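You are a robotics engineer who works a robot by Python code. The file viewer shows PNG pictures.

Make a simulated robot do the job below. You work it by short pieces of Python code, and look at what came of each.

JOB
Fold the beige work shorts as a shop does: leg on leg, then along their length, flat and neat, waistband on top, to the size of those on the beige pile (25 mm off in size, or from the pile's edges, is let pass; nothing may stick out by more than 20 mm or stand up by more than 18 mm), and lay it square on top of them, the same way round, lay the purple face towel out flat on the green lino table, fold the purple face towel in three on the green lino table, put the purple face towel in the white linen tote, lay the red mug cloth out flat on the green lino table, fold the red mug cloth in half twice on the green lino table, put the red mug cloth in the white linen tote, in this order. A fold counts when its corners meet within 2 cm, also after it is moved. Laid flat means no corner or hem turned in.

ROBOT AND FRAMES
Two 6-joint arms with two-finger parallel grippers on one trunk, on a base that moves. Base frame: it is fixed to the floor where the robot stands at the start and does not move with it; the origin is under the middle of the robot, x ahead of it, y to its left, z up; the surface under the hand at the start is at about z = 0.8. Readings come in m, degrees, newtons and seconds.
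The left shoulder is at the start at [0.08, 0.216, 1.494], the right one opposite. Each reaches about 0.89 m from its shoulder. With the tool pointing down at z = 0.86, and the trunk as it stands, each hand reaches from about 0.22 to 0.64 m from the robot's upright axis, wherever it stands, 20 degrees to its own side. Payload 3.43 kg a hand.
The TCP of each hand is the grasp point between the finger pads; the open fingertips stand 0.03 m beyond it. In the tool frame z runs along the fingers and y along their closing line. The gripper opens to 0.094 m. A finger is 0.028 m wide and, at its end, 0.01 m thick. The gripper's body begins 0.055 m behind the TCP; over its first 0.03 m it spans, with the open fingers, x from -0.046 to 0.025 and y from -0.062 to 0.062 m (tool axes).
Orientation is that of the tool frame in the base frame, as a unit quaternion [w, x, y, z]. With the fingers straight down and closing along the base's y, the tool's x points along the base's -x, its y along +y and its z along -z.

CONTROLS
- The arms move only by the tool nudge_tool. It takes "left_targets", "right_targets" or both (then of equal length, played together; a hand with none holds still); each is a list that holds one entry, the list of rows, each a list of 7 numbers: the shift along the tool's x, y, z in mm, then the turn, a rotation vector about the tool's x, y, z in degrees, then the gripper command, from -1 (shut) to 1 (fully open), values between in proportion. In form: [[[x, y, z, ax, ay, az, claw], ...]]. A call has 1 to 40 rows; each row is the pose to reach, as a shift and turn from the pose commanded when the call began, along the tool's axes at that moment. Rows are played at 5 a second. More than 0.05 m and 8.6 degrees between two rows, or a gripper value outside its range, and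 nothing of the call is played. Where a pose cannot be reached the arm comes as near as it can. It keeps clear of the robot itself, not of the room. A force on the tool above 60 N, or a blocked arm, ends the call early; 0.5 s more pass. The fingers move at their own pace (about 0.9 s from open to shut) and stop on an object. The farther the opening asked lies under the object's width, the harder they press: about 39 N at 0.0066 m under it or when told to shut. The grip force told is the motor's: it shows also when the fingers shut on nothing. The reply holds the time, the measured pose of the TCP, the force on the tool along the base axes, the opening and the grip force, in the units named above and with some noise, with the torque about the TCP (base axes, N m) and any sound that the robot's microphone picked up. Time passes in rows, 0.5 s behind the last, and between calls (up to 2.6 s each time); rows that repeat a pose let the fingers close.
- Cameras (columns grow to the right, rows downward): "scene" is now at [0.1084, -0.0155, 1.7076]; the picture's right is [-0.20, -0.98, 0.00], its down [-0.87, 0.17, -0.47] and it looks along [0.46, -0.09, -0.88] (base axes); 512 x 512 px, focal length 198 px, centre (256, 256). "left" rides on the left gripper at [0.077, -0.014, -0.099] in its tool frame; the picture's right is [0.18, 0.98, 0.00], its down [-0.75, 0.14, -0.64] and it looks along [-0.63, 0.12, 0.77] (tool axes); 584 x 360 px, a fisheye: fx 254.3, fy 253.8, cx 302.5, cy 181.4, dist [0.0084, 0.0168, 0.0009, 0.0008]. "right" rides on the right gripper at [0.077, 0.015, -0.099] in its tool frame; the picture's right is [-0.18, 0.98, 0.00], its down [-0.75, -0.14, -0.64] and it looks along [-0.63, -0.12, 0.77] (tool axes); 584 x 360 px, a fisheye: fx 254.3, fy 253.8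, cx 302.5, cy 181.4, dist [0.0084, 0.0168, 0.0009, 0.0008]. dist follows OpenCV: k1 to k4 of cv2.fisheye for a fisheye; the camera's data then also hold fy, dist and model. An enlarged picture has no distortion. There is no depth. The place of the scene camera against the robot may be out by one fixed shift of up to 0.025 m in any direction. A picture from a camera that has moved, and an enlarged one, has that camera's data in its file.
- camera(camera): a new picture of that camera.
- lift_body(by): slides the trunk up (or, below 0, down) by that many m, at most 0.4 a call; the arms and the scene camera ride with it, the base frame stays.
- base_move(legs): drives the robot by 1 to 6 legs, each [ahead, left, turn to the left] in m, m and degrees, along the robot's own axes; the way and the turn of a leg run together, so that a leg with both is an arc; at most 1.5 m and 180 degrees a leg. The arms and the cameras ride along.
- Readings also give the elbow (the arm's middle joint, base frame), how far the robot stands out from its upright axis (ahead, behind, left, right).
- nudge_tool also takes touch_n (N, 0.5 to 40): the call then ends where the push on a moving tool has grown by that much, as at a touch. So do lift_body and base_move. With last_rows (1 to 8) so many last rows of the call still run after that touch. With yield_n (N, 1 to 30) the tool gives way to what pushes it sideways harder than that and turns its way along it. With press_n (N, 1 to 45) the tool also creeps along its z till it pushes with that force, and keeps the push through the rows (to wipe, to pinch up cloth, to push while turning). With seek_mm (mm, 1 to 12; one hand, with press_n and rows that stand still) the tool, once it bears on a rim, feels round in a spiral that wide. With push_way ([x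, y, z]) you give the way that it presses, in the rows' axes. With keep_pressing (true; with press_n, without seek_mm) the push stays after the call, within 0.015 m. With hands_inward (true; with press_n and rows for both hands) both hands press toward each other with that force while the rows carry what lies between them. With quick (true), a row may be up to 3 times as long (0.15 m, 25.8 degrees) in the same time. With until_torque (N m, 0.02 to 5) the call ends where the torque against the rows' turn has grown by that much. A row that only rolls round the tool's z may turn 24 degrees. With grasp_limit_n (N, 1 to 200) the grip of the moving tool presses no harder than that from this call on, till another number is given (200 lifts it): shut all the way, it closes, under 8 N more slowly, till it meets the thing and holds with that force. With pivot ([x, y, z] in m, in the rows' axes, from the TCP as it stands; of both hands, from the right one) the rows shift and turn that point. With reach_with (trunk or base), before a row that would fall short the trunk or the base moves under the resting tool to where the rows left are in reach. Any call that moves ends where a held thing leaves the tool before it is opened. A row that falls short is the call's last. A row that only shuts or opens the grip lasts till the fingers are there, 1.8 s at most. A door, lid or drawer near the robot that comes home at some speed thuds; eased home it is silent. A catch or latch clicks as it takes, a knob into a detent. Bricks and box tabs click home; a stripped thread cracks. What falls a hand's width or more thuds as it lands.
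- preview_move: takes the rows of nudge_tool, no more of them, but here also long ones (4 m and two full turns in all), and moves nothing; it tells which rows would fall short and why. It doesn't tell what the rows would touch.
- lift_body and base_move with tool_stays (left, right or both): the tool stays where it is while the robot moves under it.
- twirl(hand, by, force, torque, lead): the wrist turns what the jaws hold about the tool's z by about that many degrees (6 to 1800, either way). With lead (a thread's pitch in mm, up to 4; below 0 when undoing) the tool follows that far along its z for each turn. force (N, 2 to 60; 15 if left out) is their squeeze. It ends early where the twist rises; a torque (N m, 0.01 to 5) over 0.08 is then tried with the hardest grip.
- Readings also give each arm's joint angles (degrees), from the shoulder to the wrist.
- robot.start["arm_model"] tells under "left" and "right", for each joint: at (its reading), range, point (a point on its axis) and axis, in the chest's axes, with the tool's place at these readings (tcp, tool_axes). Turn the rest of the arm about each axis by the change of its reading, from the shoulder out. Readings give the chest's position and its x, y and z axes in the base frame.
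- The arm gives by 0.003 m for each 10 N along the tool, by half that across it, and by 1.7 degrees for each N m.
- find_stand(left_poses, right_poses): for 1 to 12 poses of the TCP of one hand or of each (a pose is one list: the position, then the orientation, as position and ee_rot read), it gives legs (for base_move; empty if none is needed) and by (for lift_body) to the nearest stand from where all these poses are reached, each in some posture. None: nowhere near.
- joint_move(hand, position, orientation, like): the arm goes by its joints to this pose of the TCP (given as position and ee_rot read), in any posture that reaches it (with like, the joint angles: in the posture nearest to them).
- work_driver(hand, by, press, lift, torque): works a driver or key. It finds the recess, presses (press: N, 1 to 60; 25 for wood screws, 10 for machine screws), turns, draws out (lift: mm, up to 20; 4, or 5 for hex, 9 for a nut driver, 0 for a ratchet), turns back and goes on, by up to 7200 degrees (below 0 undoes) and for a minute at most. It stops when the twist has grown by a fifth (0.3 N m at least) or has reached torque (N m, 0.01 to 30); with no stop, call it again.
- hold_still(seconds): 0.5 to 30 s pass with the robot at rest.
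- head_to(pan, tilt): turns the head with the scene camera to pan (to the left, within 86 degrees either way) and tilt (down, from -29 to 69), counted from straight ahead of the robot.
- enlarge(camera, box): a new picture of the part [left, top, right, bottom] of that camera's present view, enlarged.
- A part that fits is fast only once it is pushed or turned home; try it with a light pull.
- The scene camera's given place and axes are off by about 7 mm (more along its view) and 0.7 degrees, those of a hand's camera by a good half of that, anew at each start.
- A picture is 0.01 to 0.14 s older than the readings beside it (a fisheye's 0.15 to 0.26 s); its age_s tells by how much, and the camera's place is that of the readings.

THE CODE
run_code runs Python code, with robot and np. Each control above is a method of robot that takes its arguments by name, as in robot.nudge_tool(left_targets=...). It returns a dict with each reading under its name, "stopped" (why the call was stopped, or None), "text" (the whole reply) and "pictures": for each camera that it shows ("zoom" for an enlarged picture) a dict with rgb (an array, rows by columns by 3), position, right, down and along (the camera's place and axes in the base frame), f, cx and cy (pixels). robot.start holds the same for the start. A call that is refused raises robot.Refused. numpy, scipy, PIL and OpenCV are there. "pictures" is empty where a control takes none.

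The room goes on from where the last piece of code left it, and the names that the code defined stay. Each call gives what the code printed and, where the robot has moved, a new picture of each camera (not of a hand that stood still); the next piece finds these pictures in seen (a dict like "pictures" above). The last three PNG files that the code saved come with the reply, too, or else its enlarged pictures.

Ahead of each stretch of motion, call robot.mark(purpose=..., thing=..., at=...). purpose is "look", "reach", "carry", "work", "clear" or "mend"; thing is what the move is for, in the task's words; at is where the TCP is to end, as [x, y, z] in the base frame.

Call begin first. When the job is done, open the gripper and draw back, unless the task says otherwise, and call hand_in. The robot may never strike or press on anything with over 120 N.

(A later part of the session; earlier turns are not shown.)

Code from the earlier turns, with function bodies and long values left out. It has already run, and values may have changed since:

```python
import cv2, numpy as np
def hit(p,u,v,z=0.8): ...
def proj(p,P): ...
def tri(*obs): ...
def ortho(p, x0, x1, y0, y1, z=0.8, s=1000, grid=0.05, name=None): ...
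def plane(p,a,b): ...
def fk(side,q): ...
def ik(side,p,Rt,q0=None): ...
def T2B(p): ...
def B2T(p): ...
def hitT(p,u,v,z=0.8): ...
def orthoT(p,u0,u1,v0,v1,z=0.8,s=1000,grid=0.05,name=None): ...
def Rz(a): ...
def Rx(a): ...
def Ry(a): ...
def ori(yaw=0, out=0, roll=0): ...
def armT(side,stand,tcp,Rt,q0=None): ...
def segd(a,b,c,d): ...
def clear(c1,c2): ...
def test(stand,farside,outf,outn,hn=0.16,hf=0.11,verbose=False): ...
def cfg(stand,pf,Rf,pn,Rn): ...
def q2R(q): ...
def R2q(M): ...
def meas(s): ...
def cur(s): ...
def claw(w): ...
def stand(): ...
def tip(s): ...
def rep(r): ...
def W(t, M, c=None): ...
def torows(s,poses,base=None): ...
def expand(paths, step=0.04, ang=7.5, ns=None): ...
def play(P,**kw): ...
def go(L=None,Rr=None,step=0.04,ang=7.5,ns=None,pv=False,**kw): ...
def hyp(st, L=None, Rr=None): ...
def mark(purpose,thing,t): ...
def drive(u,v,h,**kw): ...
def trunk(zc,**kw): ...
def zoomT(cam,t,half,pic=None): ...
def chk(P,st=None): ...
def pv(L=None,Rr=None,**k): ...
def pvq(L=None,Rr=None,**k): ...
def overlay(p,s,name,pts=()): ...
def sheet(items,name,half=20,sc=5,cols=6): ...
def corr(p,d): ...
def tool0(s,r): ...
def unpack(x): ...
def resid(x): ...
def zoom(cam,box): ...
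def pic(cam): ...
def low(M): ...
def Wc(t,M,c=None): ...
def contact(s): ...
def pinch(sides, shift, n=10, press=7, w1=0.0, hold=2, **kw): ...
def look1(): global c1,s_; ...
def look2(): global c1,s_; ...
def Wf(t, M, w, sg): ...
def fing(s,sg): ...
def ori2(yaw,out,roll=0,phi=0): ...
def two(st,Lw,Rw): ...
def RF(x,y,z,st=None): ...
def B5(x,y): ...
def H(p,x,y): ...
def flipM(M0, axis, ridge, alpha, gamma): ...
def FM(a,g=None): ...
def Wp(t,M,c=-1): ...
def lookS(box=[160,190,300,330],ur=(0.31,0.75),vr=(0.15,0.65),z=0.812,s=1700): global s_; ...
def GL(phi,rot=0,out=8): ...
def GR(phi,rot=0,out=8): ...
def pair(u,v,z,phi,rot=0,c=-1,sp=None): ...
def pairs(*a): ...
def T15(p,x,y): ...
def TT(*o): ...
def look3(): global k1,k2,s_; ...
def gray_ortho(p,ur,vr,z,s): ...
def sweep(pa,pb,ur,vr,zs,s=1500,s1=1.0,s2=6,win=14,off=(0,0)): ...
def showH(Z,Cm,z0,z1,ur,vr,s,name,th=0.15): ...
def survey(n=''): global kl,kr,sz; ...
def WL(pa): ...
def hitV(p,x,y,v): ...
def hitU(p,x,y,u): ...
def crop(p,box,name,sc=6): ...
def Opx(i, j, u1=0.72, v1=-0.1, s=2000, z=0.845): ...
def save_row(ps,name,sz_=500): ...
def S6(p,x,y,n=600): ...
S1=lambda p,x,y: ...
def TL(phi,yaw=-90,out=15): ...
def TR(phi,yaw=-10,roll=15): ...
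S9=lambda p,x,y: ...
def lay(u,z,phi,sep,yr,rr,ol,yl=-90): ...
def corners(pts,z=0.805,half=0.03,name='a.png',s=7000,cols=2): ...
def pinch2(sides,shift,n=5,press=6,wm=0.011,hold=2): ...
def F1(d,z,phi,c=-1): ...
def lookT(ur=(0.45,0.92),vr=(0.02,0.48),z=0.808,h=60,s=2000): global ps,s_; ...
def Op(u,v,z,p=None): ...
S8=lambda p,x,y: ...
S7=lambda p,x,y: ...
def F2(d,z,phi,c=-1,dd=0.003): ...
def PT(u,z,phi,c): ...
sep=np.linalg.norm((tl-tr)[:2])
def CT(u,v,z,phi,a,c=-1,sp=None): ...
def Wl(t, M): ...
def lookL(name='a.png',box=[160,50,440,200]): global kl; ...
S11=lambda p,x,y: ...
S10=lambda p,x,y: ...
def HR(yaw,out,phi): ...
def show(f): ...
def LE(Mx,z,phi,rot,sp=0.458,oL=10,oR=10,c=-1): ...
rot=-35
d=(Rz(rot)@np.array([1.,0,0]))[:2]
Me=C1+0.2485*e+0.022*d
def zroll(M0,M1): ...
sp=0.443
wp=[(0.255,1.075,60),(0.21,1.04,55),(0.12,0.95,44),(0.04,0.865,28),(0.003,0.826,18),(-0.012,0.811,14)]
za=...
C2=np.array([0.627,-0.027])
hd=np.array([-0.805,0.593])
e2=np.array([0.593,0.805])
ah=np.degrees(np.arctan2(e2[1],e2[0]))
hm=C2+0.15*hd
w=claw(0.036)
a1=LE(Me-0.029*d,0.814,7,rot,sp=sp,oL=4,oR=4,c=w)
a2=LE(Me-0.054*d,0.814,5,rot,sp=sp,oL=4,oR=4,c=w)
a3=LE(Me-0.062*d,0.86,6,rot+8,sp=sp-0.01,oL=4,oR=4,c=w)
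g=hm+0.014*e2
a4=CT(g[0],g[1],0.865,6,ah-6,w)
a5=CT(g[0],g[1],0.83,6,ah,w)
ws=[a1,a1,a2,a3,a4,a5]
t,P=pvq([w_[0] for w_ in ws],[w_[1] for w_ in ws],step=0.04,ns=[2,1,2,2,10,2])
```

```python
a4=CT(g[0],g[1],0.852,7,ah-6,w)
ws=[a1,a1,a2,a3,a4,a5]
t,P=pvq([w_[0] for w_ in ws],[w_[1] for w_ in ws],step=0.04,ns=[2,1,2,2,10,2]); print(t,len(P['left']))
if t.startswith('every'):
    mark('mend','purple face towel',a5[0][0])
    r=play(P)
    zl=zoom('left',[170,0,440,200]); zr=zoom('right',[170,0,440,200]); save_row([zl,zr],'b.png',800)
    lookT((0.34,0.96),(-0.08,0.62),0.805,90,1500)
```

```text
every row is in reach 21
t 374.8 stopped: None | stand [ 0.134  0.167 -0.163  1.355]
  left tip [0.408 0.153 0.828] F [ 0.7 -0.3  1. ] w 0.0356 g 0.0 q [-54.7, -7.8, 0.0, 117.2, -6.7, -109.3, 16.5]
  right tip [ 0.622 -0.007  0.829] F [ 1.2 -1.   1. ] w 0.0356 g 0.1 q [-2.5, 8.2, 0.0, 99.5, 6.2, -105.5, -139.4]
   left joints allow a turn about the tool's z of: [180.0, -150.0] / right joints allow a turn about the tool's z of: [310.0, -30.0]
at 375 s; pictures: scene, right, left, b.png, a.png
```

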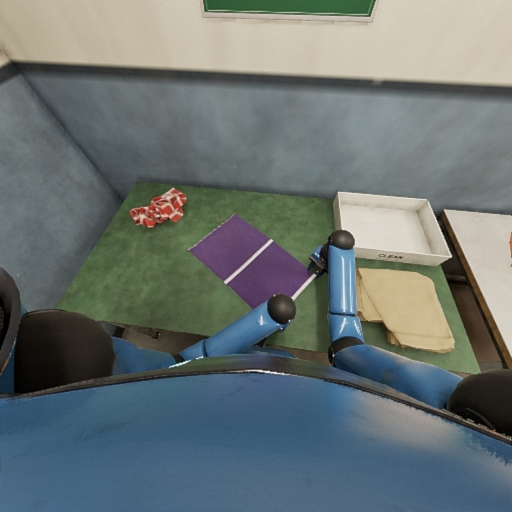

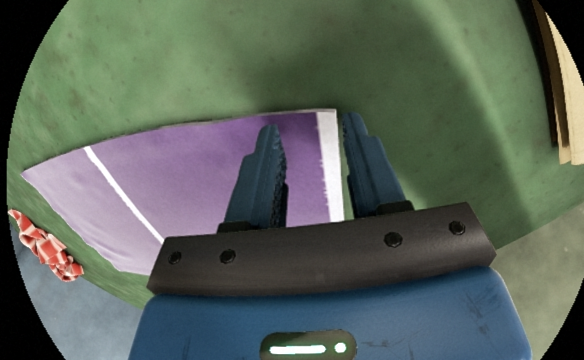

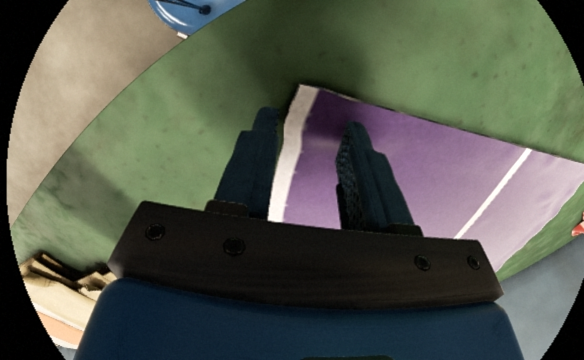

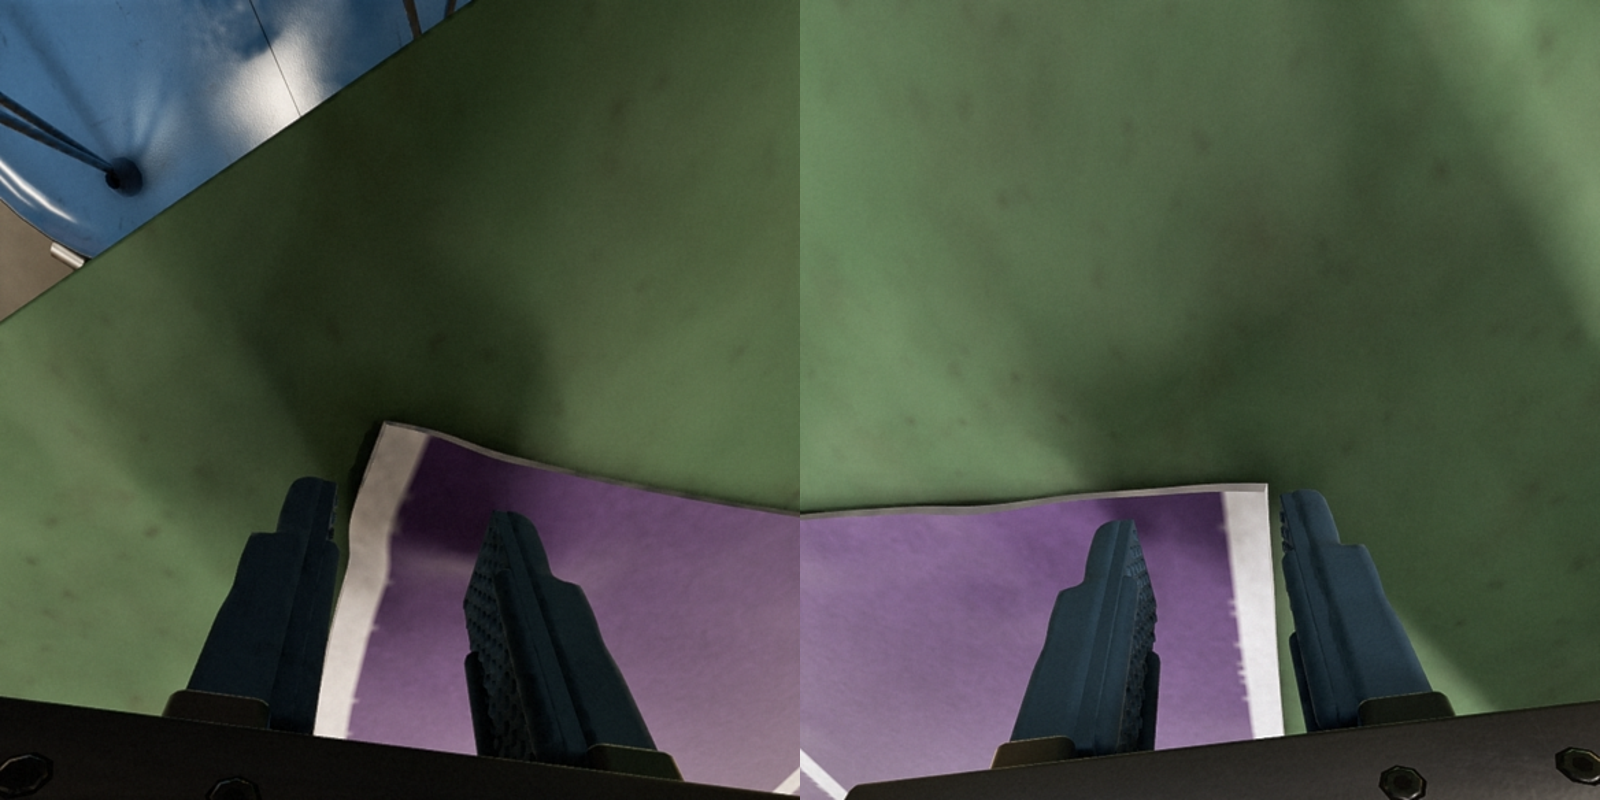

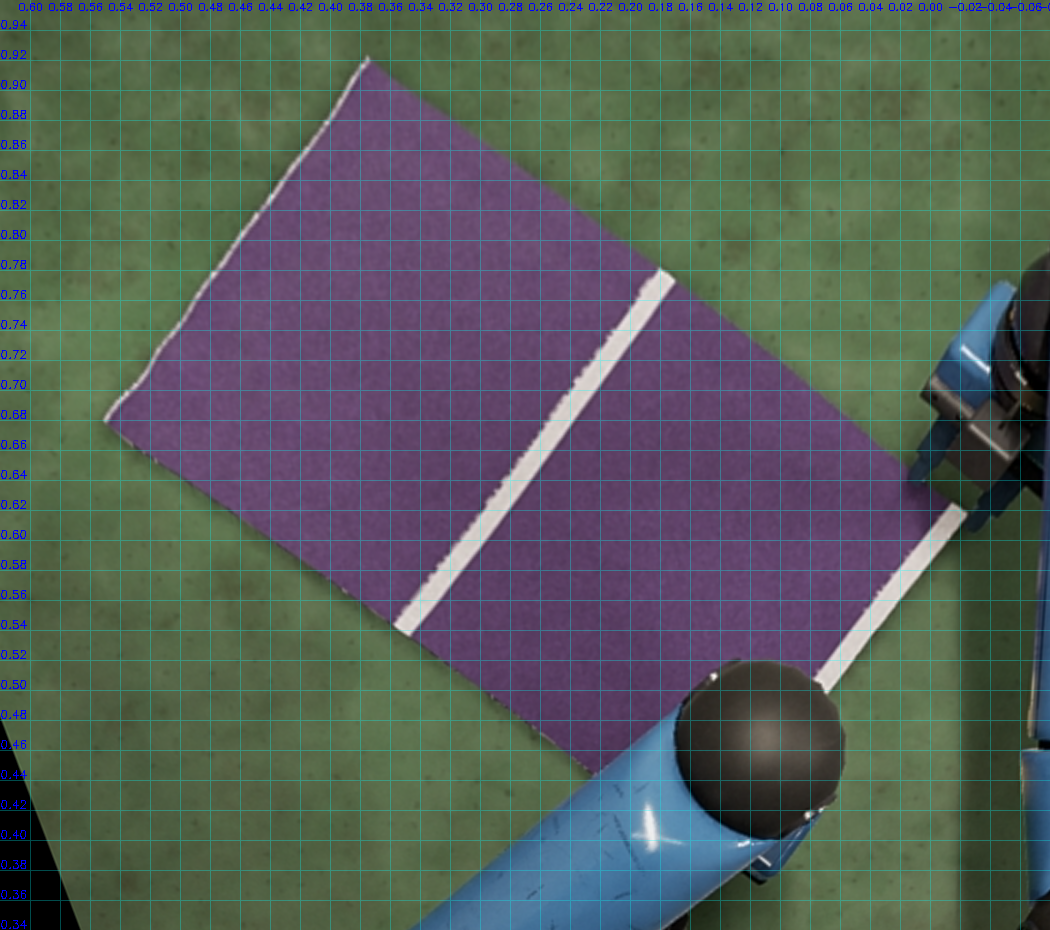

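```python
print(zl['rgb'].shape)
def loc(p): 
    q=np.array(p[:2])-hm; return np.round([q@e2,q@hd,p[2]],4)
print('R corner',loc(hitT(*S6(zr,467,490,800),0.805)),'hem',loc(hitT(*S6(zr,483,735,800),0.805)),'side',loc(hitT(*S6(zr,5,519,800),0.805)))
for z in (0.805,0.812): print('L corner',loc(hitT(*S6(zl,386,424,800),z)))
print('hem',loc(hitT(*S6(zl,316,733,800),0.805)),loc(hitT(*S6(zl,349,560,800),0.805)),'side',loc(hitT(*S6(zl,795,515,800),0.805)),loc(hitT(*S6(zl,570,474,800),0.805)))
print(loc(tip('left')),loc(tip('right')))
print([loc(fing(s,k)) for s in ('left','right') for k in (1,-1)])
```

```text
(584, 584, 3)
R corner [-0.    -0.137  0.805] hem [ 0.004 -0.024  0.805] side [ 0.151 -0.147  0.805]
L corner [0.009 0.156 0.805]
L corner [0.007 0.158 0.812]
hem [0.003 0.032 0.805] [0.005 0.114 0.805] side [0.138 0.148 0.805] [0.062 0.15  0.805]
[0.015 0.133 0.828] [ 0.013 -0.135  0.829]
[array([0.033, 0.143, 0.829]), array([-0.003,  0.143,  0.826]), array([-0.004, -0.145,  0.826]), array([ 0.031, -0.145,  0.83 ])]
at 375 s; pictures: none, as the robot has not moved
```

```python
def PT(c0,ee,s,l,z): 
    n=np.array([-ee[1],ee[0]]); q=c0+s*ee+l*n; return np.array([q[0],q[1],z])
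ML=GL(6,ah,3); MR=GR(6,ah,3)
Lw=[W(PT(hm,e2,0.020,0.1425,0.813),ML,w),W(PT(hm,e2,0.020,0.1425,0.799),ML,w)]
Rw=[W(PT(hm,e2,0.0145,-0.124,0.813),MR,w),W(PT(hm,e2,0.0145,-0.124,0.799),MR,w)]
mark('reach','purple face towel',Lw[-1][0])
t,P=pvq(Lw,Rw,ns=[2,3]); print(t)
r=play(P,touch_n=6)
print([loc(fing(s,k)) for s in ('left','right') for k in (1,-1)])
```

```text
every row is in reach
t 376.8 stopped: stopped in row 5 (left hand): the force on the tool changed by as much as was asked; the commanded pose now lies on the row's line, as far along as the tool got | stand [ 0.134  0.167 -0.163  1.355]
  left tip [0.405 0.163 0.804] F [-0.5 -1.3  2.7] w 0.0356 g 0.0 q [-54.5, -10.6, 0.0, 115.4, -7.1, -103.8, 16.7]
  right tip [ 0.614 -0.001  0.804] F [0.2 2.3 0.6] w 0.0356 g 0.2 q [-3.1, 6.7, 0.0, 96.9, 6.6, -101.9, -139.0]
   left joints allow a turn about the tool's z of: [180.0, -150.0] / right joints allow a turn about the tool's z of: [310.0, -30.0] / stopped in row 5 (left hand): the force on the tool changed by as much as was asked; the commanded pose now lies on the row's line, as far along as the tool got
[array([0.039, 0.155, 0.805]), array([0.003, 0.155, 0.801]), array([-0.005, -0.138,  0.801]), array([ 0.031, -0.139,  0.805])]
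at 377 s; pictures: scene, right, left
```

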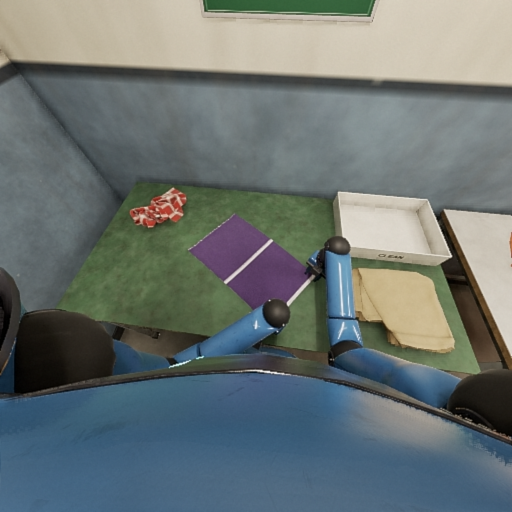

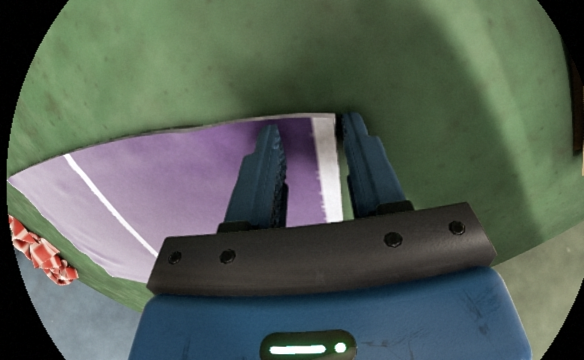

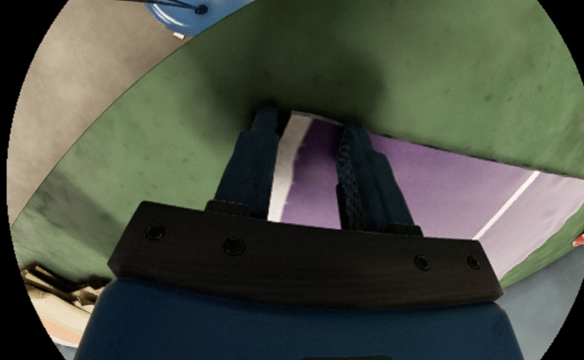

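```python
mark('work','purple face towel',cur('left')[0])
r=pinch2(('left','right'),{'left':16,'right':-16})
zl=zoom('left',[220,50,390,200]); zr=zoom('right',[220,50,390,200]); save_row([zl,zr],'b.png',800)
print(loc(tip('left')),loc(tip('right')))
```

```text
t 379.1 stopped: None | stand [ 0.133  0.167 -0.163  1.355]
  left tip [0.414 0.176 0.803] F [ 0.  -1.6  6.1] w 0.0043 g 38.8 q [-51.3, -11.4, 0.0, 115.9, -6.9, -103.1, 13.6]
  right tip [0.623 0.013 0.805] F [ 0.6 -2.1  6.3] w 0.0033 g 11.8 q [-5.0, 8.2, 0.0, 94.9, 6.5, -101.1, -137.4]
   left joints allow a turn about the tool's z of: [180.0, -150.0] / right joints allow a turn about the tool's z of: [310.0, -30.0]
[0.037 0.142 0.803] [ 0.03  -0.123  0.805]
at 379 s; pictures: scene, right, left, b.png
```

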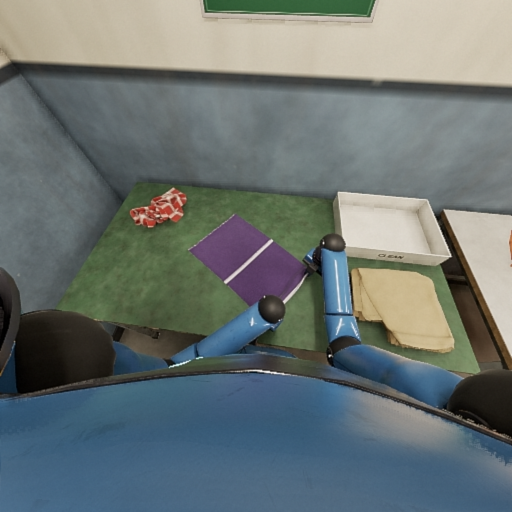

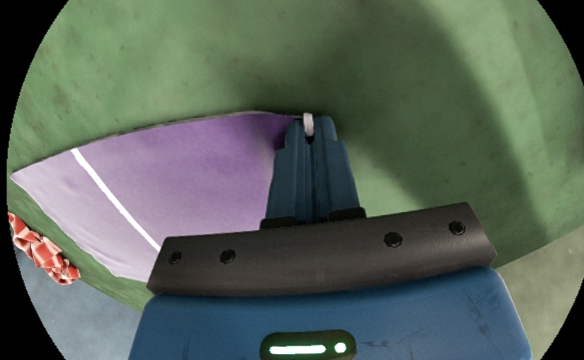

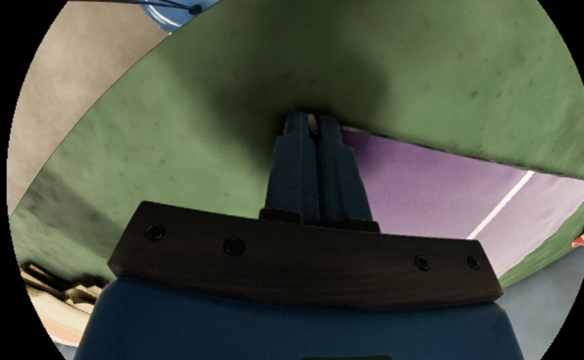

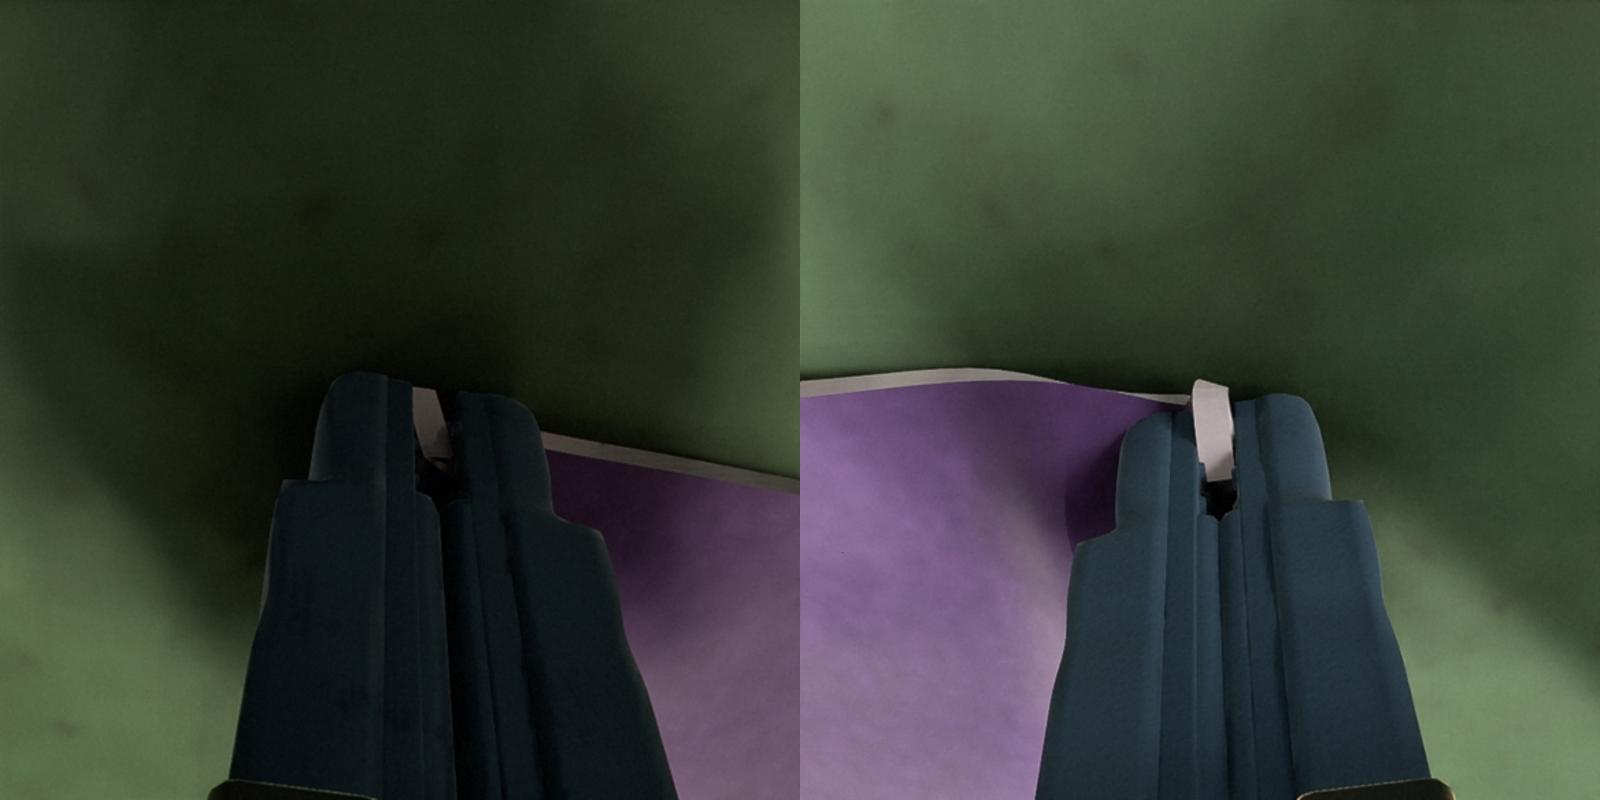

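```python
print(sep)
for zc in (1.40,1.44,1.47):
    s2=stand().copy(); s2[3]=zc; print(zc)
    for u,z,phi in [(0.74,1.285,66),(0.68,1.215,60),(0.58,1.115,48),(0.48,1.015,34),(0.43,0.955,22),(0.44,0.92,12),(0.48,0.875,2),(0.52,0.82,-10),(0.725,0.803,-4),(0.745,0.803,-4),(0.58,0.915,0),(0.43,0.83,12)]:
        print(u,z,phi,end=' '); two(s2,*CT(u,0.167,z,phi,0))
```

```text
0.2685080985912659
1.4
0.74 1.285 66 L [-13.  26. 137. -10. -97. -86.] 0.0 R [-13.  26. 137. -10. -97. -86.] 0.0 clear 0.175 elb 1.09
0.68 1.215 60 L [-15.  13. 144. -12. -97. -84.] 0.0 R [-16.  13. 144. -11. -97. -84.] 0.0 clear 0.175 elb 1.05
0.58 1.115 48 L [-22.  -5. 147. -17. -97. -76.] 23.7 R [-22.  -5. 147. -16. -97. -76.] 22.9 clear 0.155 elb 1.04
0.48 1.015 34 L [-30. -25. 147. -16. -92. -65.] 21.5 R [-30. -24. 147. -16. -92. -65.] 21.0 clear 0.158 elb 1.06
0.43 0.955 22 L [-29. -31. 146.  -9. -95. -63.] 0.0 R [-29. -31. 146.  -9. -95. -63.] 0.0 clear 0.175 elb 1.07
0.44 0.92 12 L [ -22.  -24.  138.   -3. -102.  -69.] 0.0 R [ -22.  -24.  138.   -3. -102.  -69.] 0.0 clear 0.175 elb 1.05
0.48 0.875 2 L [ -16.  -13.  122.    1. -107.  -74.] 0.0 R [ -16.  -12.  122.    1. -107.  -74.] 0.0 clear 0.175 elb 1.04
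0.52 0.82 -10 L [ -12.   -0.   99.    4. -108.  -77.] 0.0 R [ -12.    0.   99.    4. -108.  -77.] 0.0 clear 0.175 elb 1.04
0.725 0.803 -4 L [ -8.  32.  51.   3. -87. -82.] 0.0 R [ -8.  32.  51.   3. -87. -82.] 0.0 clear 0.175 elb 1.11
0.745 0.803 -4 L [ -7.  37.  42.   3. -83. -83.] 0.0 R [ -8.  38.  41.   3. -82. -83.] 0.0 clear 0.175 elb 1.13
0.58 0.915 0 L [ -11.    5.  111.    2. -115.  -78.] 2.3 R [ -11.    6.  110.    2. -115.  -78.] 2.2 clear 0.175 elb 1.04
0.43 0.83 12 L [-23. -28. 124.  -3. -84. -67.] 0.0 R [-24. -28. 124.  -3. -84. -67.] 0.0 clear 0.175 elb 1.06
1.44
0.74 1.285 66 L [-13.  19. 136. -10. -89. -84.] 0.0 R [-13.  19. 136. -10. -89. -84.] 0.0 clear 0.175 elb 1.11
0.68 1.215 60 L [-15.   6. 142. -11. -89. -82.] 0.0 R [-16.   6. 142. -11. -88. -82.] 0.0 clear 0.175 elb 1.08
0.58 1.115 48 L [-21. -13. 147. -14. -87. -75.] 1.7 R [-21. -13. 147. -13. -87. -75.] 0.9 clear 0.174 elb 1.08
0.48 1.015 34 L [-28. -30. 145. -14. -84. -65.] 0.0 R [-28. -30. 145. -14. -84. -65.] 0.0 clear 0.175 elb 1.11
0.43 0.955 22 L [-29. -33. 140.  -9. -87. -62.] 0.0 R [-29. -33. 140.  -9. -87. -62.] 0.0 clear 0.175 elb 1.12
0.44 0.92 12 L [-22. -26. 132.  -3. -94. -68.] 0.0 R [-22. -25. 132.  -3. -94. -69.] 0.0 clear 0.175 elb 1.10
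0.48 0.875 2 L [ -16.  -14.  116.    1. -100.  -74.] 0.0 R [ -16.  -13.  116.    1. -100.  -74.] 0.0 clear 0.175 elb 1.08
0.52 0.82 -10 L [ -12.   -0.   92.    4. -101.  -77.] 0.0 R [ -12.    0.   92.    4. -101.  -78.] 0.0 clear 0.175 elb 1.08
0.725 0.803 -4 L [ -8.  36.  37.   3. -76. -83.] 0.0 R [ -8.  36.  36.   3. -76. -83.] 0.0 clear 0.175 elb 1.17
0.745 0.803 -4 L [ -7.  48.  12.   3. -64. -84.] 0.3 R [ -8.  48.  12.   3. -64. -84.] 1.0 clear 0.175 elb 1.23
0.58 0.915 0 L [ -11.    4.  105.    2. -109.  -78.] 0.0 R [ -11.    4.  105.    2. -109.  -78.] 0.0 clear 0.175 elb 1.08
0.43 0.83 12 L [-23. -27. 117.  -3. -77. -66.] 0.0 R [-24. -27. 116.  -3. -77. -67.] 0.0 clear 0.175 elb 1.10
1.47
0.74 1.285 66 L [-13.  14. 135. -10. -83. -83.] 0.0 R [-13.  14. 134. -10. -83. -83.] 0.0 clear 0.175 elb 1.13
0.68 1.215 60 L [-15.   1. 140. -12. -82. -80.] 0.0 R [-16.   1. 140. -11. -82. -81.] 0.0 clear 0.175 elb 1.11
0.58 1.115 48 L [-21. -17. 144. -14. -80. -73.] 0.0 R [-21. -17. 143. -13. -80. -74.] 0.0 clear 0.175 elb 1.11
0.48 1.015 34 L [-28. -32. 140. -14. -78. -63.] 0.0 R [-28. -31. 140. -14. -78. -63.] 0.0 clear 0.175 elb 1.14
0.43 0.955 22 L [-29. -34. 135.  -9. -81. -61.] 0.0 R [-29. -34. 135.  -9. -81. -61.] 0.0 clear 0.175 elb 1.15
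0.44 0.92 12 L [-22. -26. 127.  -3. -89. -68.] 0.0 R [-22. -26. 126.  -3. -89. -68.] 0.0 clear 0.175 elb 1.13
0.48 0.875 2 L [-16. -14. 111.   1. -94. -74.] 0.0 R [-16. -14. 110.   1. -94. -74.] 0.0 clear 0.175 elb 1.11
0.52 0.82 -10 L [-12.   1.  86.   4. -96. -78.] 0.0 R [-12.   1.  86.   4. -96. -78.] 0.0 clear 0.175 elb 1.11
0.725 0.803 -4 L [ -8.  45.  12.   3. -61. -83.] 2.3 R [ -8.  45.  12.   3. -61. -84.] 3.0 clear 0.175 elb 1.24
0.745 0.803 -4 L [ -7.  46.  13.   3. -59. -84.] 14.2 R [ -8.  46.  12.   3. -59. -84.] 14.9 clear 0.178 elb 1.24
0.58 0.915 0 L [ -11.    3.  101.    2. -103.  -78.] 0.0 R [ -11.    3.  100.    2. -103.  -78.] 0.0 clear 0.175 elb 1.11
0.43 0.83 12 L [-23. -27. 111.  -3. -72. -66.] 0.0 R [-24. -26. 110.  -3. -72. -66.] 0.0 clear 0.175 elb 1.13
at 379 s; pictures: none, as the robot has not moved
```

```python
sp2=0.267
mark('work','purple face towel',CT(0.745,0.167,1.29,66,0,-1,sp2)[0][0])
r=trunk(1.42)
ws=[CT(0.60,0.16,1.0,30,45,-1,sp2),CT(0.68,0.21,1.14,50,28,-1,sp2),CT(0.73,0.195,1.255,62,9,-1,sp2),CT(0.742,0.167,1.29,65,0,-1,sp2)]
t,P=pvq([w_[0] for w_ in ws],[w_[1] for w_ in ws],step=0.04); print(t,len(P['left'])); chk(P)
```

```text
t 380.5 stopped: None | stand [ 0.134  0.167 -0.163  1.42 ]
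  left tip [0.414 0.177 0.865] F [ 0.  -0.7 -0.5] w 0.0043 g 38.9 q [-51.2, -11.6, 0.0, 115.6, -6.9, -102.5, 13.6]
  right tip [0.623 0.013 0.868] F [0.8 0.9 0. ] w 0.0033 g 11.3 q [-5.0, 8.2, 0.0, 94.5, 6.6, -100.9, -137.5]
left hand would fall short: row 4, 5 (row 4: joint 5 at its end (1 is at the shoulder); short by 0.012 m and 2.0 degrees; another posture of the arm reaches the last pose 16
0 [ -50.  -11.  119.  -12. -107.    9.] 0.0 [  -5.    9.   98.   10. -101. -135.] 0.0 clear 0.104 elb 1.06 1.07
1 [ -49.   -9.  122.  -17. -111.    3.] 0.0 [  -4.    9.  101.   13. -101. -133.] 0.0 clear 0.109 elb 1.06 1.07
2 [ -48.   -8.  125.  -23. -114.   -4.] 0.0 [  -4.   10.  104.   16. -100. -130.] 0.0 clear 0.115 elb 1.06 1.07
3 [ -47.   -7.  127.  -28. -115.  -10.] 3.6 [  -4.   11.  106.   19.  -99. -128.] 0.0 clear 0.124 elb 1.06 1.07
4 [ -45.   -6.  129.  -34. -115.  -18.] 6.6 [  -4.   12.  108.   21.  -98. -125.] 0.0 clear 0.131 elb 1.06 1.07
5 [ -43.   -4.  132.  -38. -115.  -26.] 1.8 [  -4.   13.  112.   21.  -97. -121.] 0.0 clear 0.139 elb 1.06 1.07
6 [ -40.   -3.  134.  -40. -113.  -35.] 0.0 [  -5.   13.  115.   21.  -95. -116.] 0.0 clear 0.149 elb 1.06 1.08
7 [ -36.   -1.  137.  -41. -110.  -43.] 0.0 [  -5.   14.  117.   21.  -93. -112.] 0.0 clear 0.158 elb 1.06 1.08
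8 [ -33.    0.  139.  -41. -107.  -51.] 0.0 [  -6.   15.  119.   19.  -92. -108.] 0.0 clear 0.167 elb 1.06 1.08
9 [ -29.    3.  140.  -40. -104.  -58.] 0.0 [  -8.   16.  121.   18.  -90. -104.] 0.0 clear 0.173 elb 1.06 1.08
10 [ -26.    6.  141.  -36. -102.  -64.] 0.0 [  -8.   17.  125.   14.  -90. -100.] 0.0 clear 0.171 elb 1.06 1.08
11 [ -22.   10.  141.  -31. -100.  -70.] 0.0 [-10.  18. 128.   9. -90. -96.] 0.0 clear 0.170 elb 1.07 1.09
12 [-19.  13. 141. -26. -98. -76.] 0.0 [-11.  20. 130.   5. -91. -92.] 0.0 clear 0.171 elb 1.08 1.09
13 [-15.  17. 140. -20. -97. -81.] 0.0 [-12.  22. 132.  -1. -92. -89.] 0.0 clear 0.173 elb 1.09 1.10
14 [-14.  21. 138. -15. -96. -83.] 0.0 [-13.  23. 134.  -5. -93. -87.] 0.0 clear 0.172 elb 1.09 1.10
15 [-13.  24. 136. -10. -95. -85.] 0.0 [-13.  24. 136. -10. -95. -85.] 0.0 clear 0.173 elb 1.10 1.10
at 381 s; pictures: scene, right, left
```

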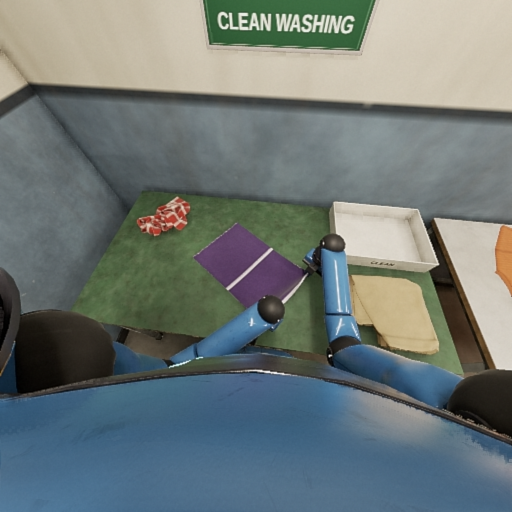

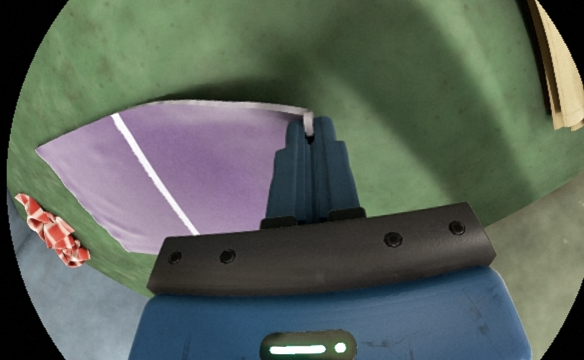

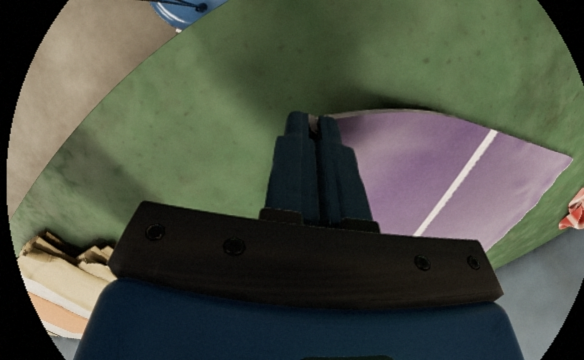

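```python
ws=[CT(0.615,0.16,0.99,33,40,-1,sp2),CT(0.685,0.205,1.14,50,25,-1,sp2),CT(0.73,0.19,1.255,62,8,-1,sp2),CT(0.742,0.167,1.29,65,0,-1,sp2)]
t,P=pvq([w_[0] for w_ in ws],[w_[1] for w_ in ws],step=0.038); print(t,len(P['left']))
if t.startswith('every'):
    r=play(P)
    zl=zoom('left',[40,0,380,300]); zr=zoom('right',[230,0,570,300]); save_row([zl,zr],'b.png',800)
```

```text
every row is in reach 16
t 384.4 stopped: None | stand [ 0.134  0.167 -0.163  1.42 ]
  left tip [0.743 0.299 1.29 ] F [-1.   0.5 -2.3] w 0.0043 g 39.1 q [-13.2, 24.1, 0.0, 136.0, -10.1, -95.6, -85.3]
  right tip [0.743 0.033 1.29 ] F [ 1.5  2.4 -0.8] w 0.0033 g 10.7 q [-13.0, 23.8, 0.0, 136.0, -9.4, -95.1, -85.3]
   left joints allow a turn about the tool's z of: [80.0, -250.0] / right joints allow a turn about the tool's z of: [250.0, -80.0]
at 385 s; pictures: scene, right, left, b.png
```

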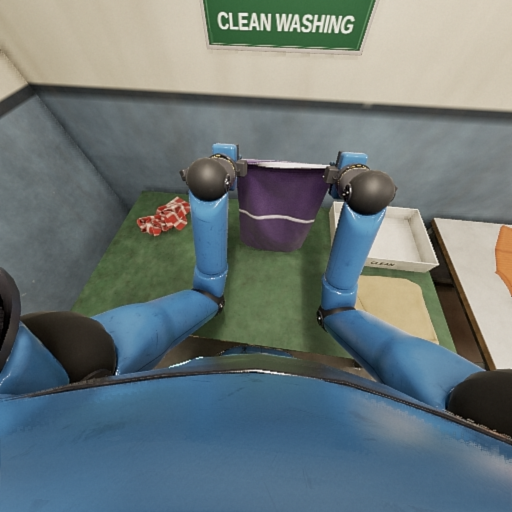

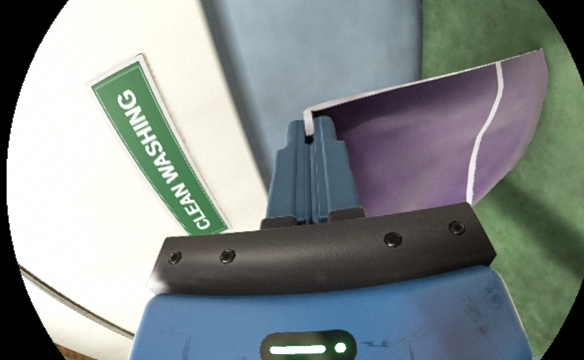

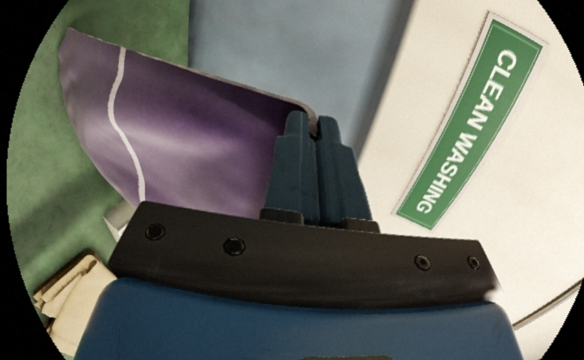

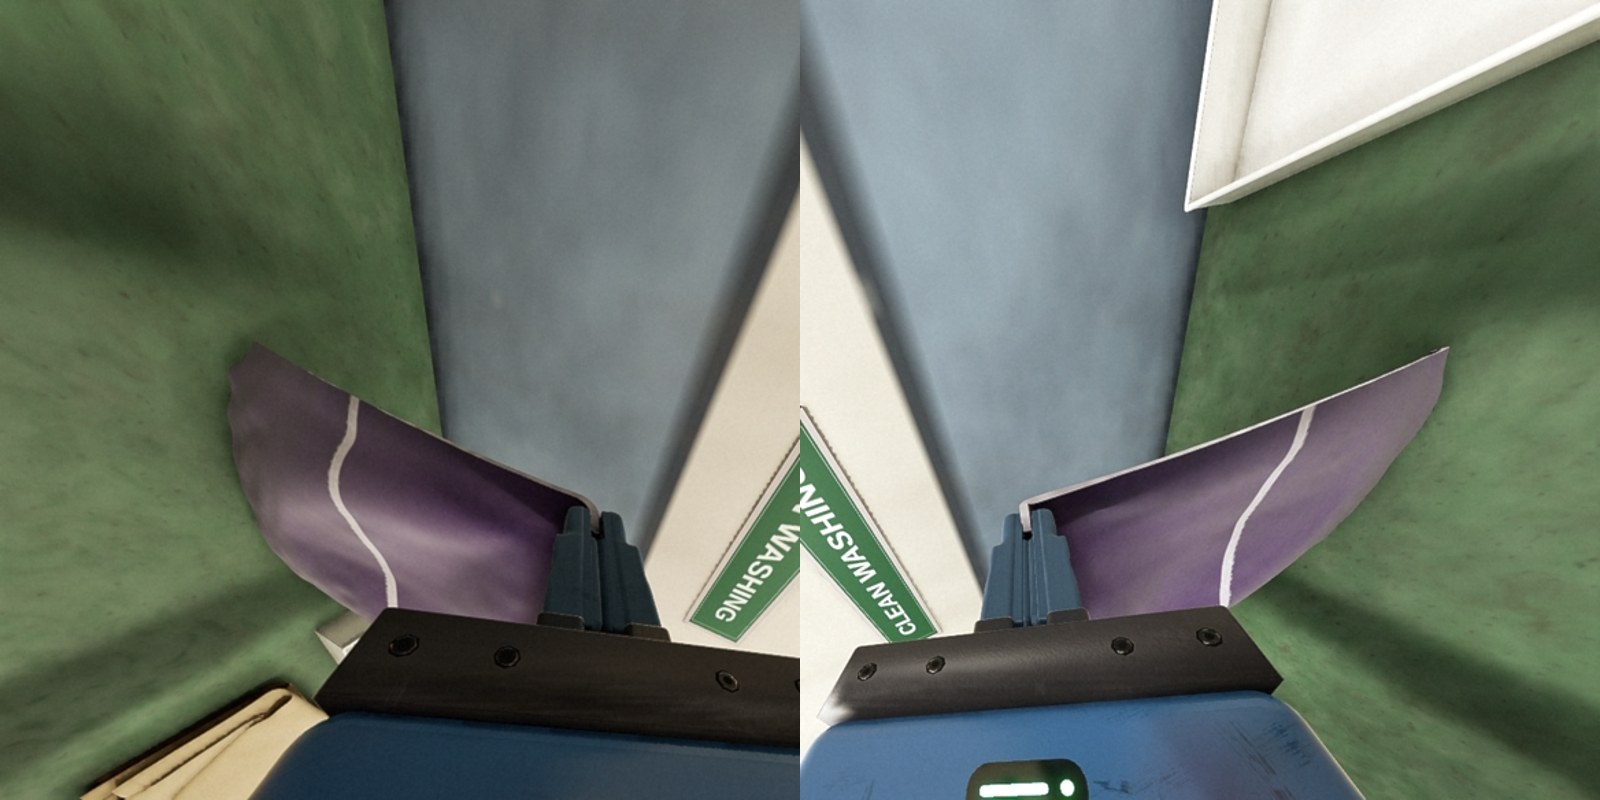

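```python
s=pic('scene'); za=zoom('scene',[225,185,325,285]); save_row([za],'a.png',1000)
```

```text
at 388 s; pictures: a.png
```

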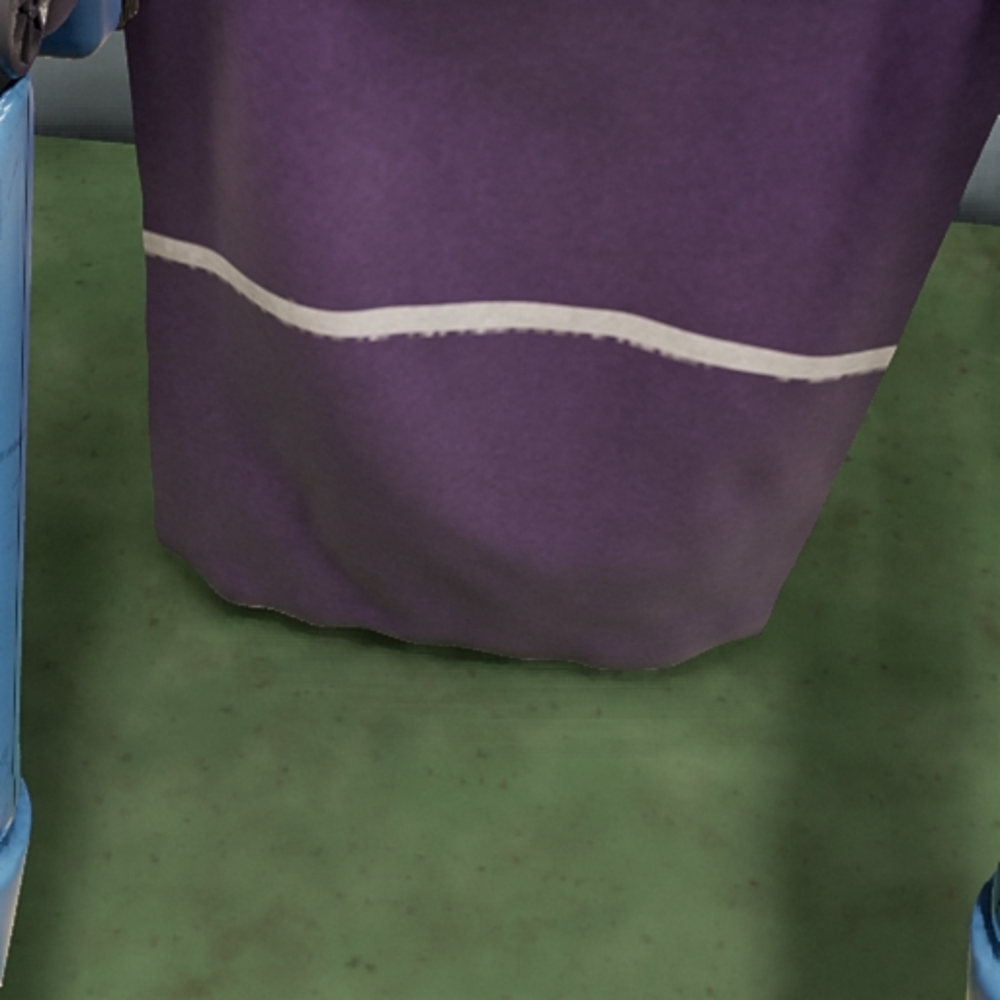

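```python
print([hitT(*S6(za,x,y,1000),0.812) for x,y in [(158,538),(440,645),(760,632)]])
ws=[CT(u,0.167,z,phi,0,-1,sp2) for u,z,phi in [(0.725,1.266,64),(0.68,1.235,57),(0.58,1.135,43),(0.485,1.035,29),(0.435,0.968,19)]]
t,P=pvq([w_[0] for w_ in ws],[w_[1] for w_ in ws],step=0.032); print(t,len(P['left']))
if t.startswith('every'):
    mark('work','purple face towel',ws[-1][0][0])
    r=play(P)
    zl=zoom('left',[200,0,560,300]); zr=zoom('right',[40,0,400,300]); save_row([zl,zr],'b.png',800)
    lookT((0.40,0.82),(-0.04,0.38),0.805,60,2200)
```

```text
[array([0.807, 0.332, 0.812]), array([0.76 , 0.185, 0.812]), array([0.785, 0.029, 0.812])]
left hand would fall short: row 5, 6, 7, 8, 9, 10, 11, 12, 13, 14, 15, 16 (row 5: joint 3 at its end (1 is at the shoulder); short by 0.007 m and 1.0 degrees; another pos 16
at 390 s; pictures: scene
```

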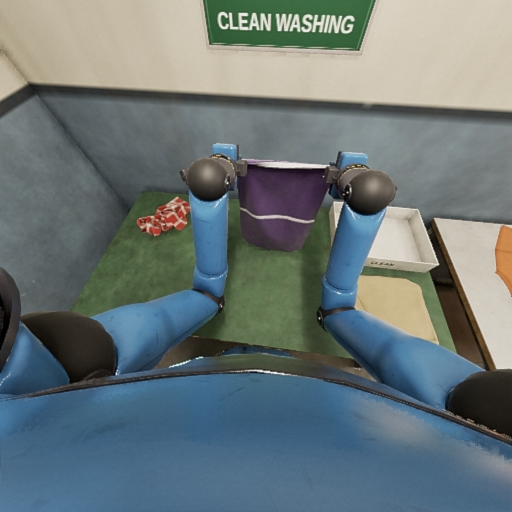

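```python
print(TT(S6(za,158,538,1000),S6(zl,255,342,800)),TT(S6(za,760,632,1000),S6(zr,648,348,800)))
for zc in (1.42,1.47,1.5):
    s2=stand().copy(); s2[3]=zc; print(zc)
    for u,z,phi in [(0.68,1.235,54),(0.68,1.235,58),(0.58,1.135,38),(0.58,1.135,43),(0.60,1.135,41),(0.485,1.035,24),(0.485,1.035,29),(0.505,1.035,27),(0.435,0.968,15),(0.455,0.968,16)]:
        print(u,z,phi,end=' '); two(s2,*CT(u,0.167,z,phi,0))
```

```text
(array([0.819, 0.319, 0.824]), [[13.9, -15.1], [-21.4, -13.4]]) (array([0.758, 0.036, 0.852]), [[0.7, 0.8], [-1.4, 0.7]])
1.42
0.68 1.235 54 L [ -15.   18.  143.  -11. -107.  -84.] 0.0 R [ -15.   18.  143.  -10. -107.  -84.] 0.0 clear 0.175 elb 1.09
0.68 1.235 58 L [ -15.   14.  144.  -11. -101.  -84.] 0.0 R [ -15.   14.  144.  -11. -101.  -84.] 0.0 clear 0.175 elb 1.08
0.58 1.135 38 L [ -19.    4.  147.  -11. -115.  -79.] 12.5 R [ -19.    4.  147.  -11. -115.  -80.] 11.7 clear 0.167 elb 1.06
0.58 1.135 43 L [ -21.   -0.  147.  -14. -107.  -78.] 20.0 R [ -21.   -0.  147.  -13. -107.  -78.] 19.3 clear 0.160 elb 1.06
0.6 1.135 41 L [ -18.    2.  147.  -10. -109.  -80.] 1.8 R [ -18.    2.  147.  -10. -109.  -80.] 1.0 clear 0.174 elb 1.06
0.485 1.035 24 L [ -23.  -15.  147.   -8. -110.  -71.] 11.3 R [ -23.  -15.  147.   -8. -110.  -72.] 10.7 clear 0.167 elb 1.06
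0.485 1.035 29 L [ -26.  -19.  147.  -12. -102.  -69.] 17.1 R [ -26.  -19.  147.  -11. -102.  -69.] 16.5 clear 0.162 elb 1.07
0.505 1.035 27 L [ -22.  -16.  147.   -8. -105.  -73.] 2.6 R [ -22.  -16.  147.   -8. -105.  -73.] 2.0 clear 0.173 elb 1.06
0.435 0.968 15 L [ -25.  -25.  144.   -5. -104.  -67.] 0.0 R [ -25.  -25.  144.   -4. -104.  -67.] 0.0 clear 0.175 elb 1.08
0.455 0.968 16 L [ -23.  -23.  142.   -4. -104.  -69.] 0.0 R [ -23.  -22.  142.   -4. -104.  -69.] 0.0 clear 0.175 elb 1.07
1.47
0.68 1.235 54 L [-15.   9. 141. -10. -96. -82.] 0.0 R [-15.   9. 141. -10. -96. -82.] 0.0 clear 0.175 elb 1.12
0.68 1.235 58 L [-15.   6. 141. -11. -90. -82.] 0.0 R [-15.   6. 141. -11. -90. -82.] 0.0 clear 0.175 elb 1.11
0.58 1.135 38 L [ -18.   -7.  145.   -9. -101.  -77.] 0.0 R [ -18.   -6.  145.   -9. -101.  -77.] 0.0 clear 0.175 elb 1.11
0.58 1.135 43 L [-20. -11. 146. -11. -93. -76.] 0.0 R [-20. -11. 146. -11. -93. -76.] 0.0 clear 0.175 elb 1.11
0.6 1.135 41 L [-17.  -6. 143. -10. -97. -78.] 0.0 R [-18.  -6. 143.  -9. -97. -78.] 0.0 clear 0.175 elb 1.11
0.485 1.035 24 L [-23. -22. 143.  -7. -97. -70.] 0.0 R [-23. -22. 143.  -7. -97. -70.] 0.0 clear 0.175 elb 1.12
0.485 1.035 29 L [-25. -26. 143. -10. -90. -68.] 0.0 R [-25. -26. 143. -10. -90. -68.] 0.0 clear 0.175 elb 1.13
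0.505 1.035 27 L [-22. -21. 141.  -8. -94. -71.] 0.0 R [-22. -21. 141.  -8. -94. -71.] 0.0 clear 0.175 elb 1.12
0.435 0.968 15 L [-25. -28. 136.  -4. -93. -66.] 0.0 R [-25. -28. 136.  -4. -93. -67.] 0.0 clear 0.175 elb 1.13
0.455 0.968 16 L [-23. -25. 134.  -4. -93. -68.] 0.0 R [-23. -25. 134.  -4. -93. -69.] 0.0 clear 0.175 elb 1.13
1.5
0.68 1.235 54 L [-15.   4. 139. -10. -90. -81.] 0.0 R [-15.   4. 138. -10. -90. -81.] 0.0 clear 0.175 elb 1.14
0.68 1.235 58 L [-15.   1. 139. -11. -83. -80.] 0.0 R [-15.   1. 139. -11. -83. -80.] 0.0 clear 0.175 elb 1.14
0.58 1.135 38 L [-18. -10. 142.  -9. -94. -76.] 0.0 R [-18. -10. 142.  -9. -94. -76.] 0.0 clear 0.175 elb 1.14
0.58 1.135 43 L [-20. -15. 143. -11. -86. -75.] 0.0 R [-20. -14. 142. -11. -86. -75.] 0.0 clear 0.175 elb 1.14
0.6 1.135 41 L [-17. -10. 140.  -9. -90. -77.] 0.0 R [-18. -10. 139.  -9. -90. -77.] 0.0 clear 0.175 elb 1.14
0.485 1.035 24 L [-23. -24. 138.  -7. -91. -69.] 0.0 R [-23. -24. 138.  -7. -91. -69.] 0.0 clear 0.175 elb 1.15
0.485 1.035 29 L [-25. -28. 139. -10. -83. -67.] 0.0 R [-25. -28. 139. -10. -83. -67.] 0.0 clear 0.175 elb 1.16
0.505 1.035 27 L [-22. -23. 136.  -8. -87. -70.] 0.0 R [-22. -23. 136.  -8. -87. -70.] 0.0 clear 0.175 elb 1.15
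0.435 0.968 15 L [-25. -29. 131.  -4. -88. -66.] 0.0 R [-25. -29. 131.  -4. -88. -66.] 0.0 clear 0.175 elb 1.16
0.455 0.968 16 L [-23. -26. 129.  -4. -87. -68.] 0.0 R [-23. -26. 129.  -4. -87. -68.] 0.0 clear 0.175 elb 1.16
at 390 s; pictures: none, as the robot has not moved
```

```python
ws=[CT(u,0.167,z,phi,0,-1,sp2) for u,z,phi in [(0.735,1.265,62),(0.70,1.235,55),(0.607,1.135,41),(0.512,1.035,27),(0.452,0.968,17)]]
t,P=pvq([w_[0] for w_ in ws],[w_[1] for w_ in ws],step=0.032); print(t,len(P['left']))
if t.startswith('every'):
    mark('work','purple face towel',ws[-1][0][0])
    r=play(P)
    zl=zoom('left',[200,0,560,300]); zr=zoom('right',[40,0,400,300]); save_row([zl,zr],'b.png',800)
    lookT((0.40,0.82),(-0.04,0.38),0.805,60,2200)
```

```text
left hand would fall short: row 11 (row 11: joint 3 at its end (1 is at the shoulder); short by 0.018 m and 2.0 degrees; another posture of the arm reaches the last pose; 16
at 390 s; pictures: scene
```

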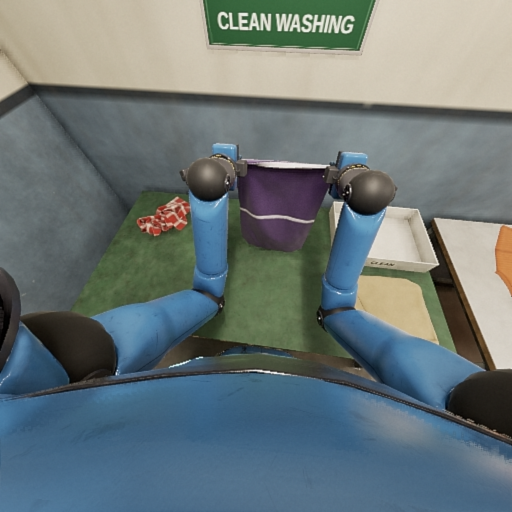

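```python
ws=[CT(u,0.167,z,phi,0,-1,sp2) for u,z,phi in [(0.735,1.265,62),(0.70,1.232,55),(0.612,1.128,40),(0.565,1.075,32),(0.515,1.024,25),(0.452,0.962,16)]]
t,P=pvq([w_[0] for w_ in ws],[w_[1] for w_ in ws],step=0.036); print(t,len(P['left']))
if t.startswith('every'):
    mark('work','purple face towel',ws[-1][0][0])
    r=play(P)
    zl=zoom('left',[200,0,560,300]); zr=zoom('right',[40,0,400,300]); save_row([zl,zr],'b.png',800)
    lookT((0.40,0.82),(-0.04,0.38),0.805,60,2200)
```

```text
every row is in reach 14
t 393.8 stopped: None | stand [ 0.134  0.168 -0.163  1.42 ]
  left tip [0.453 0.3   0.963] F [-0.5 -2.8 -0.9] w 0.0043 g 39.1 q [-23.2, -23.4, 0.0, 141.2, -4.5, -102.0, -68.7]
  right tip [0.453 0.032 0.962] F [ 0.4  1.4 -1. ] w 0.0033 g 11.3 q [-22.8, -23.4, 0.0, 141.1, -4.4, -102.0, -69.3]
   left joints allow a turn about the tool's z of: [100.0, -240.0] / right joints allow a turn about the tool's z of: [240.0, -100.0]
at 395 s; pictures: scene, right, left, b.png, a.png
```

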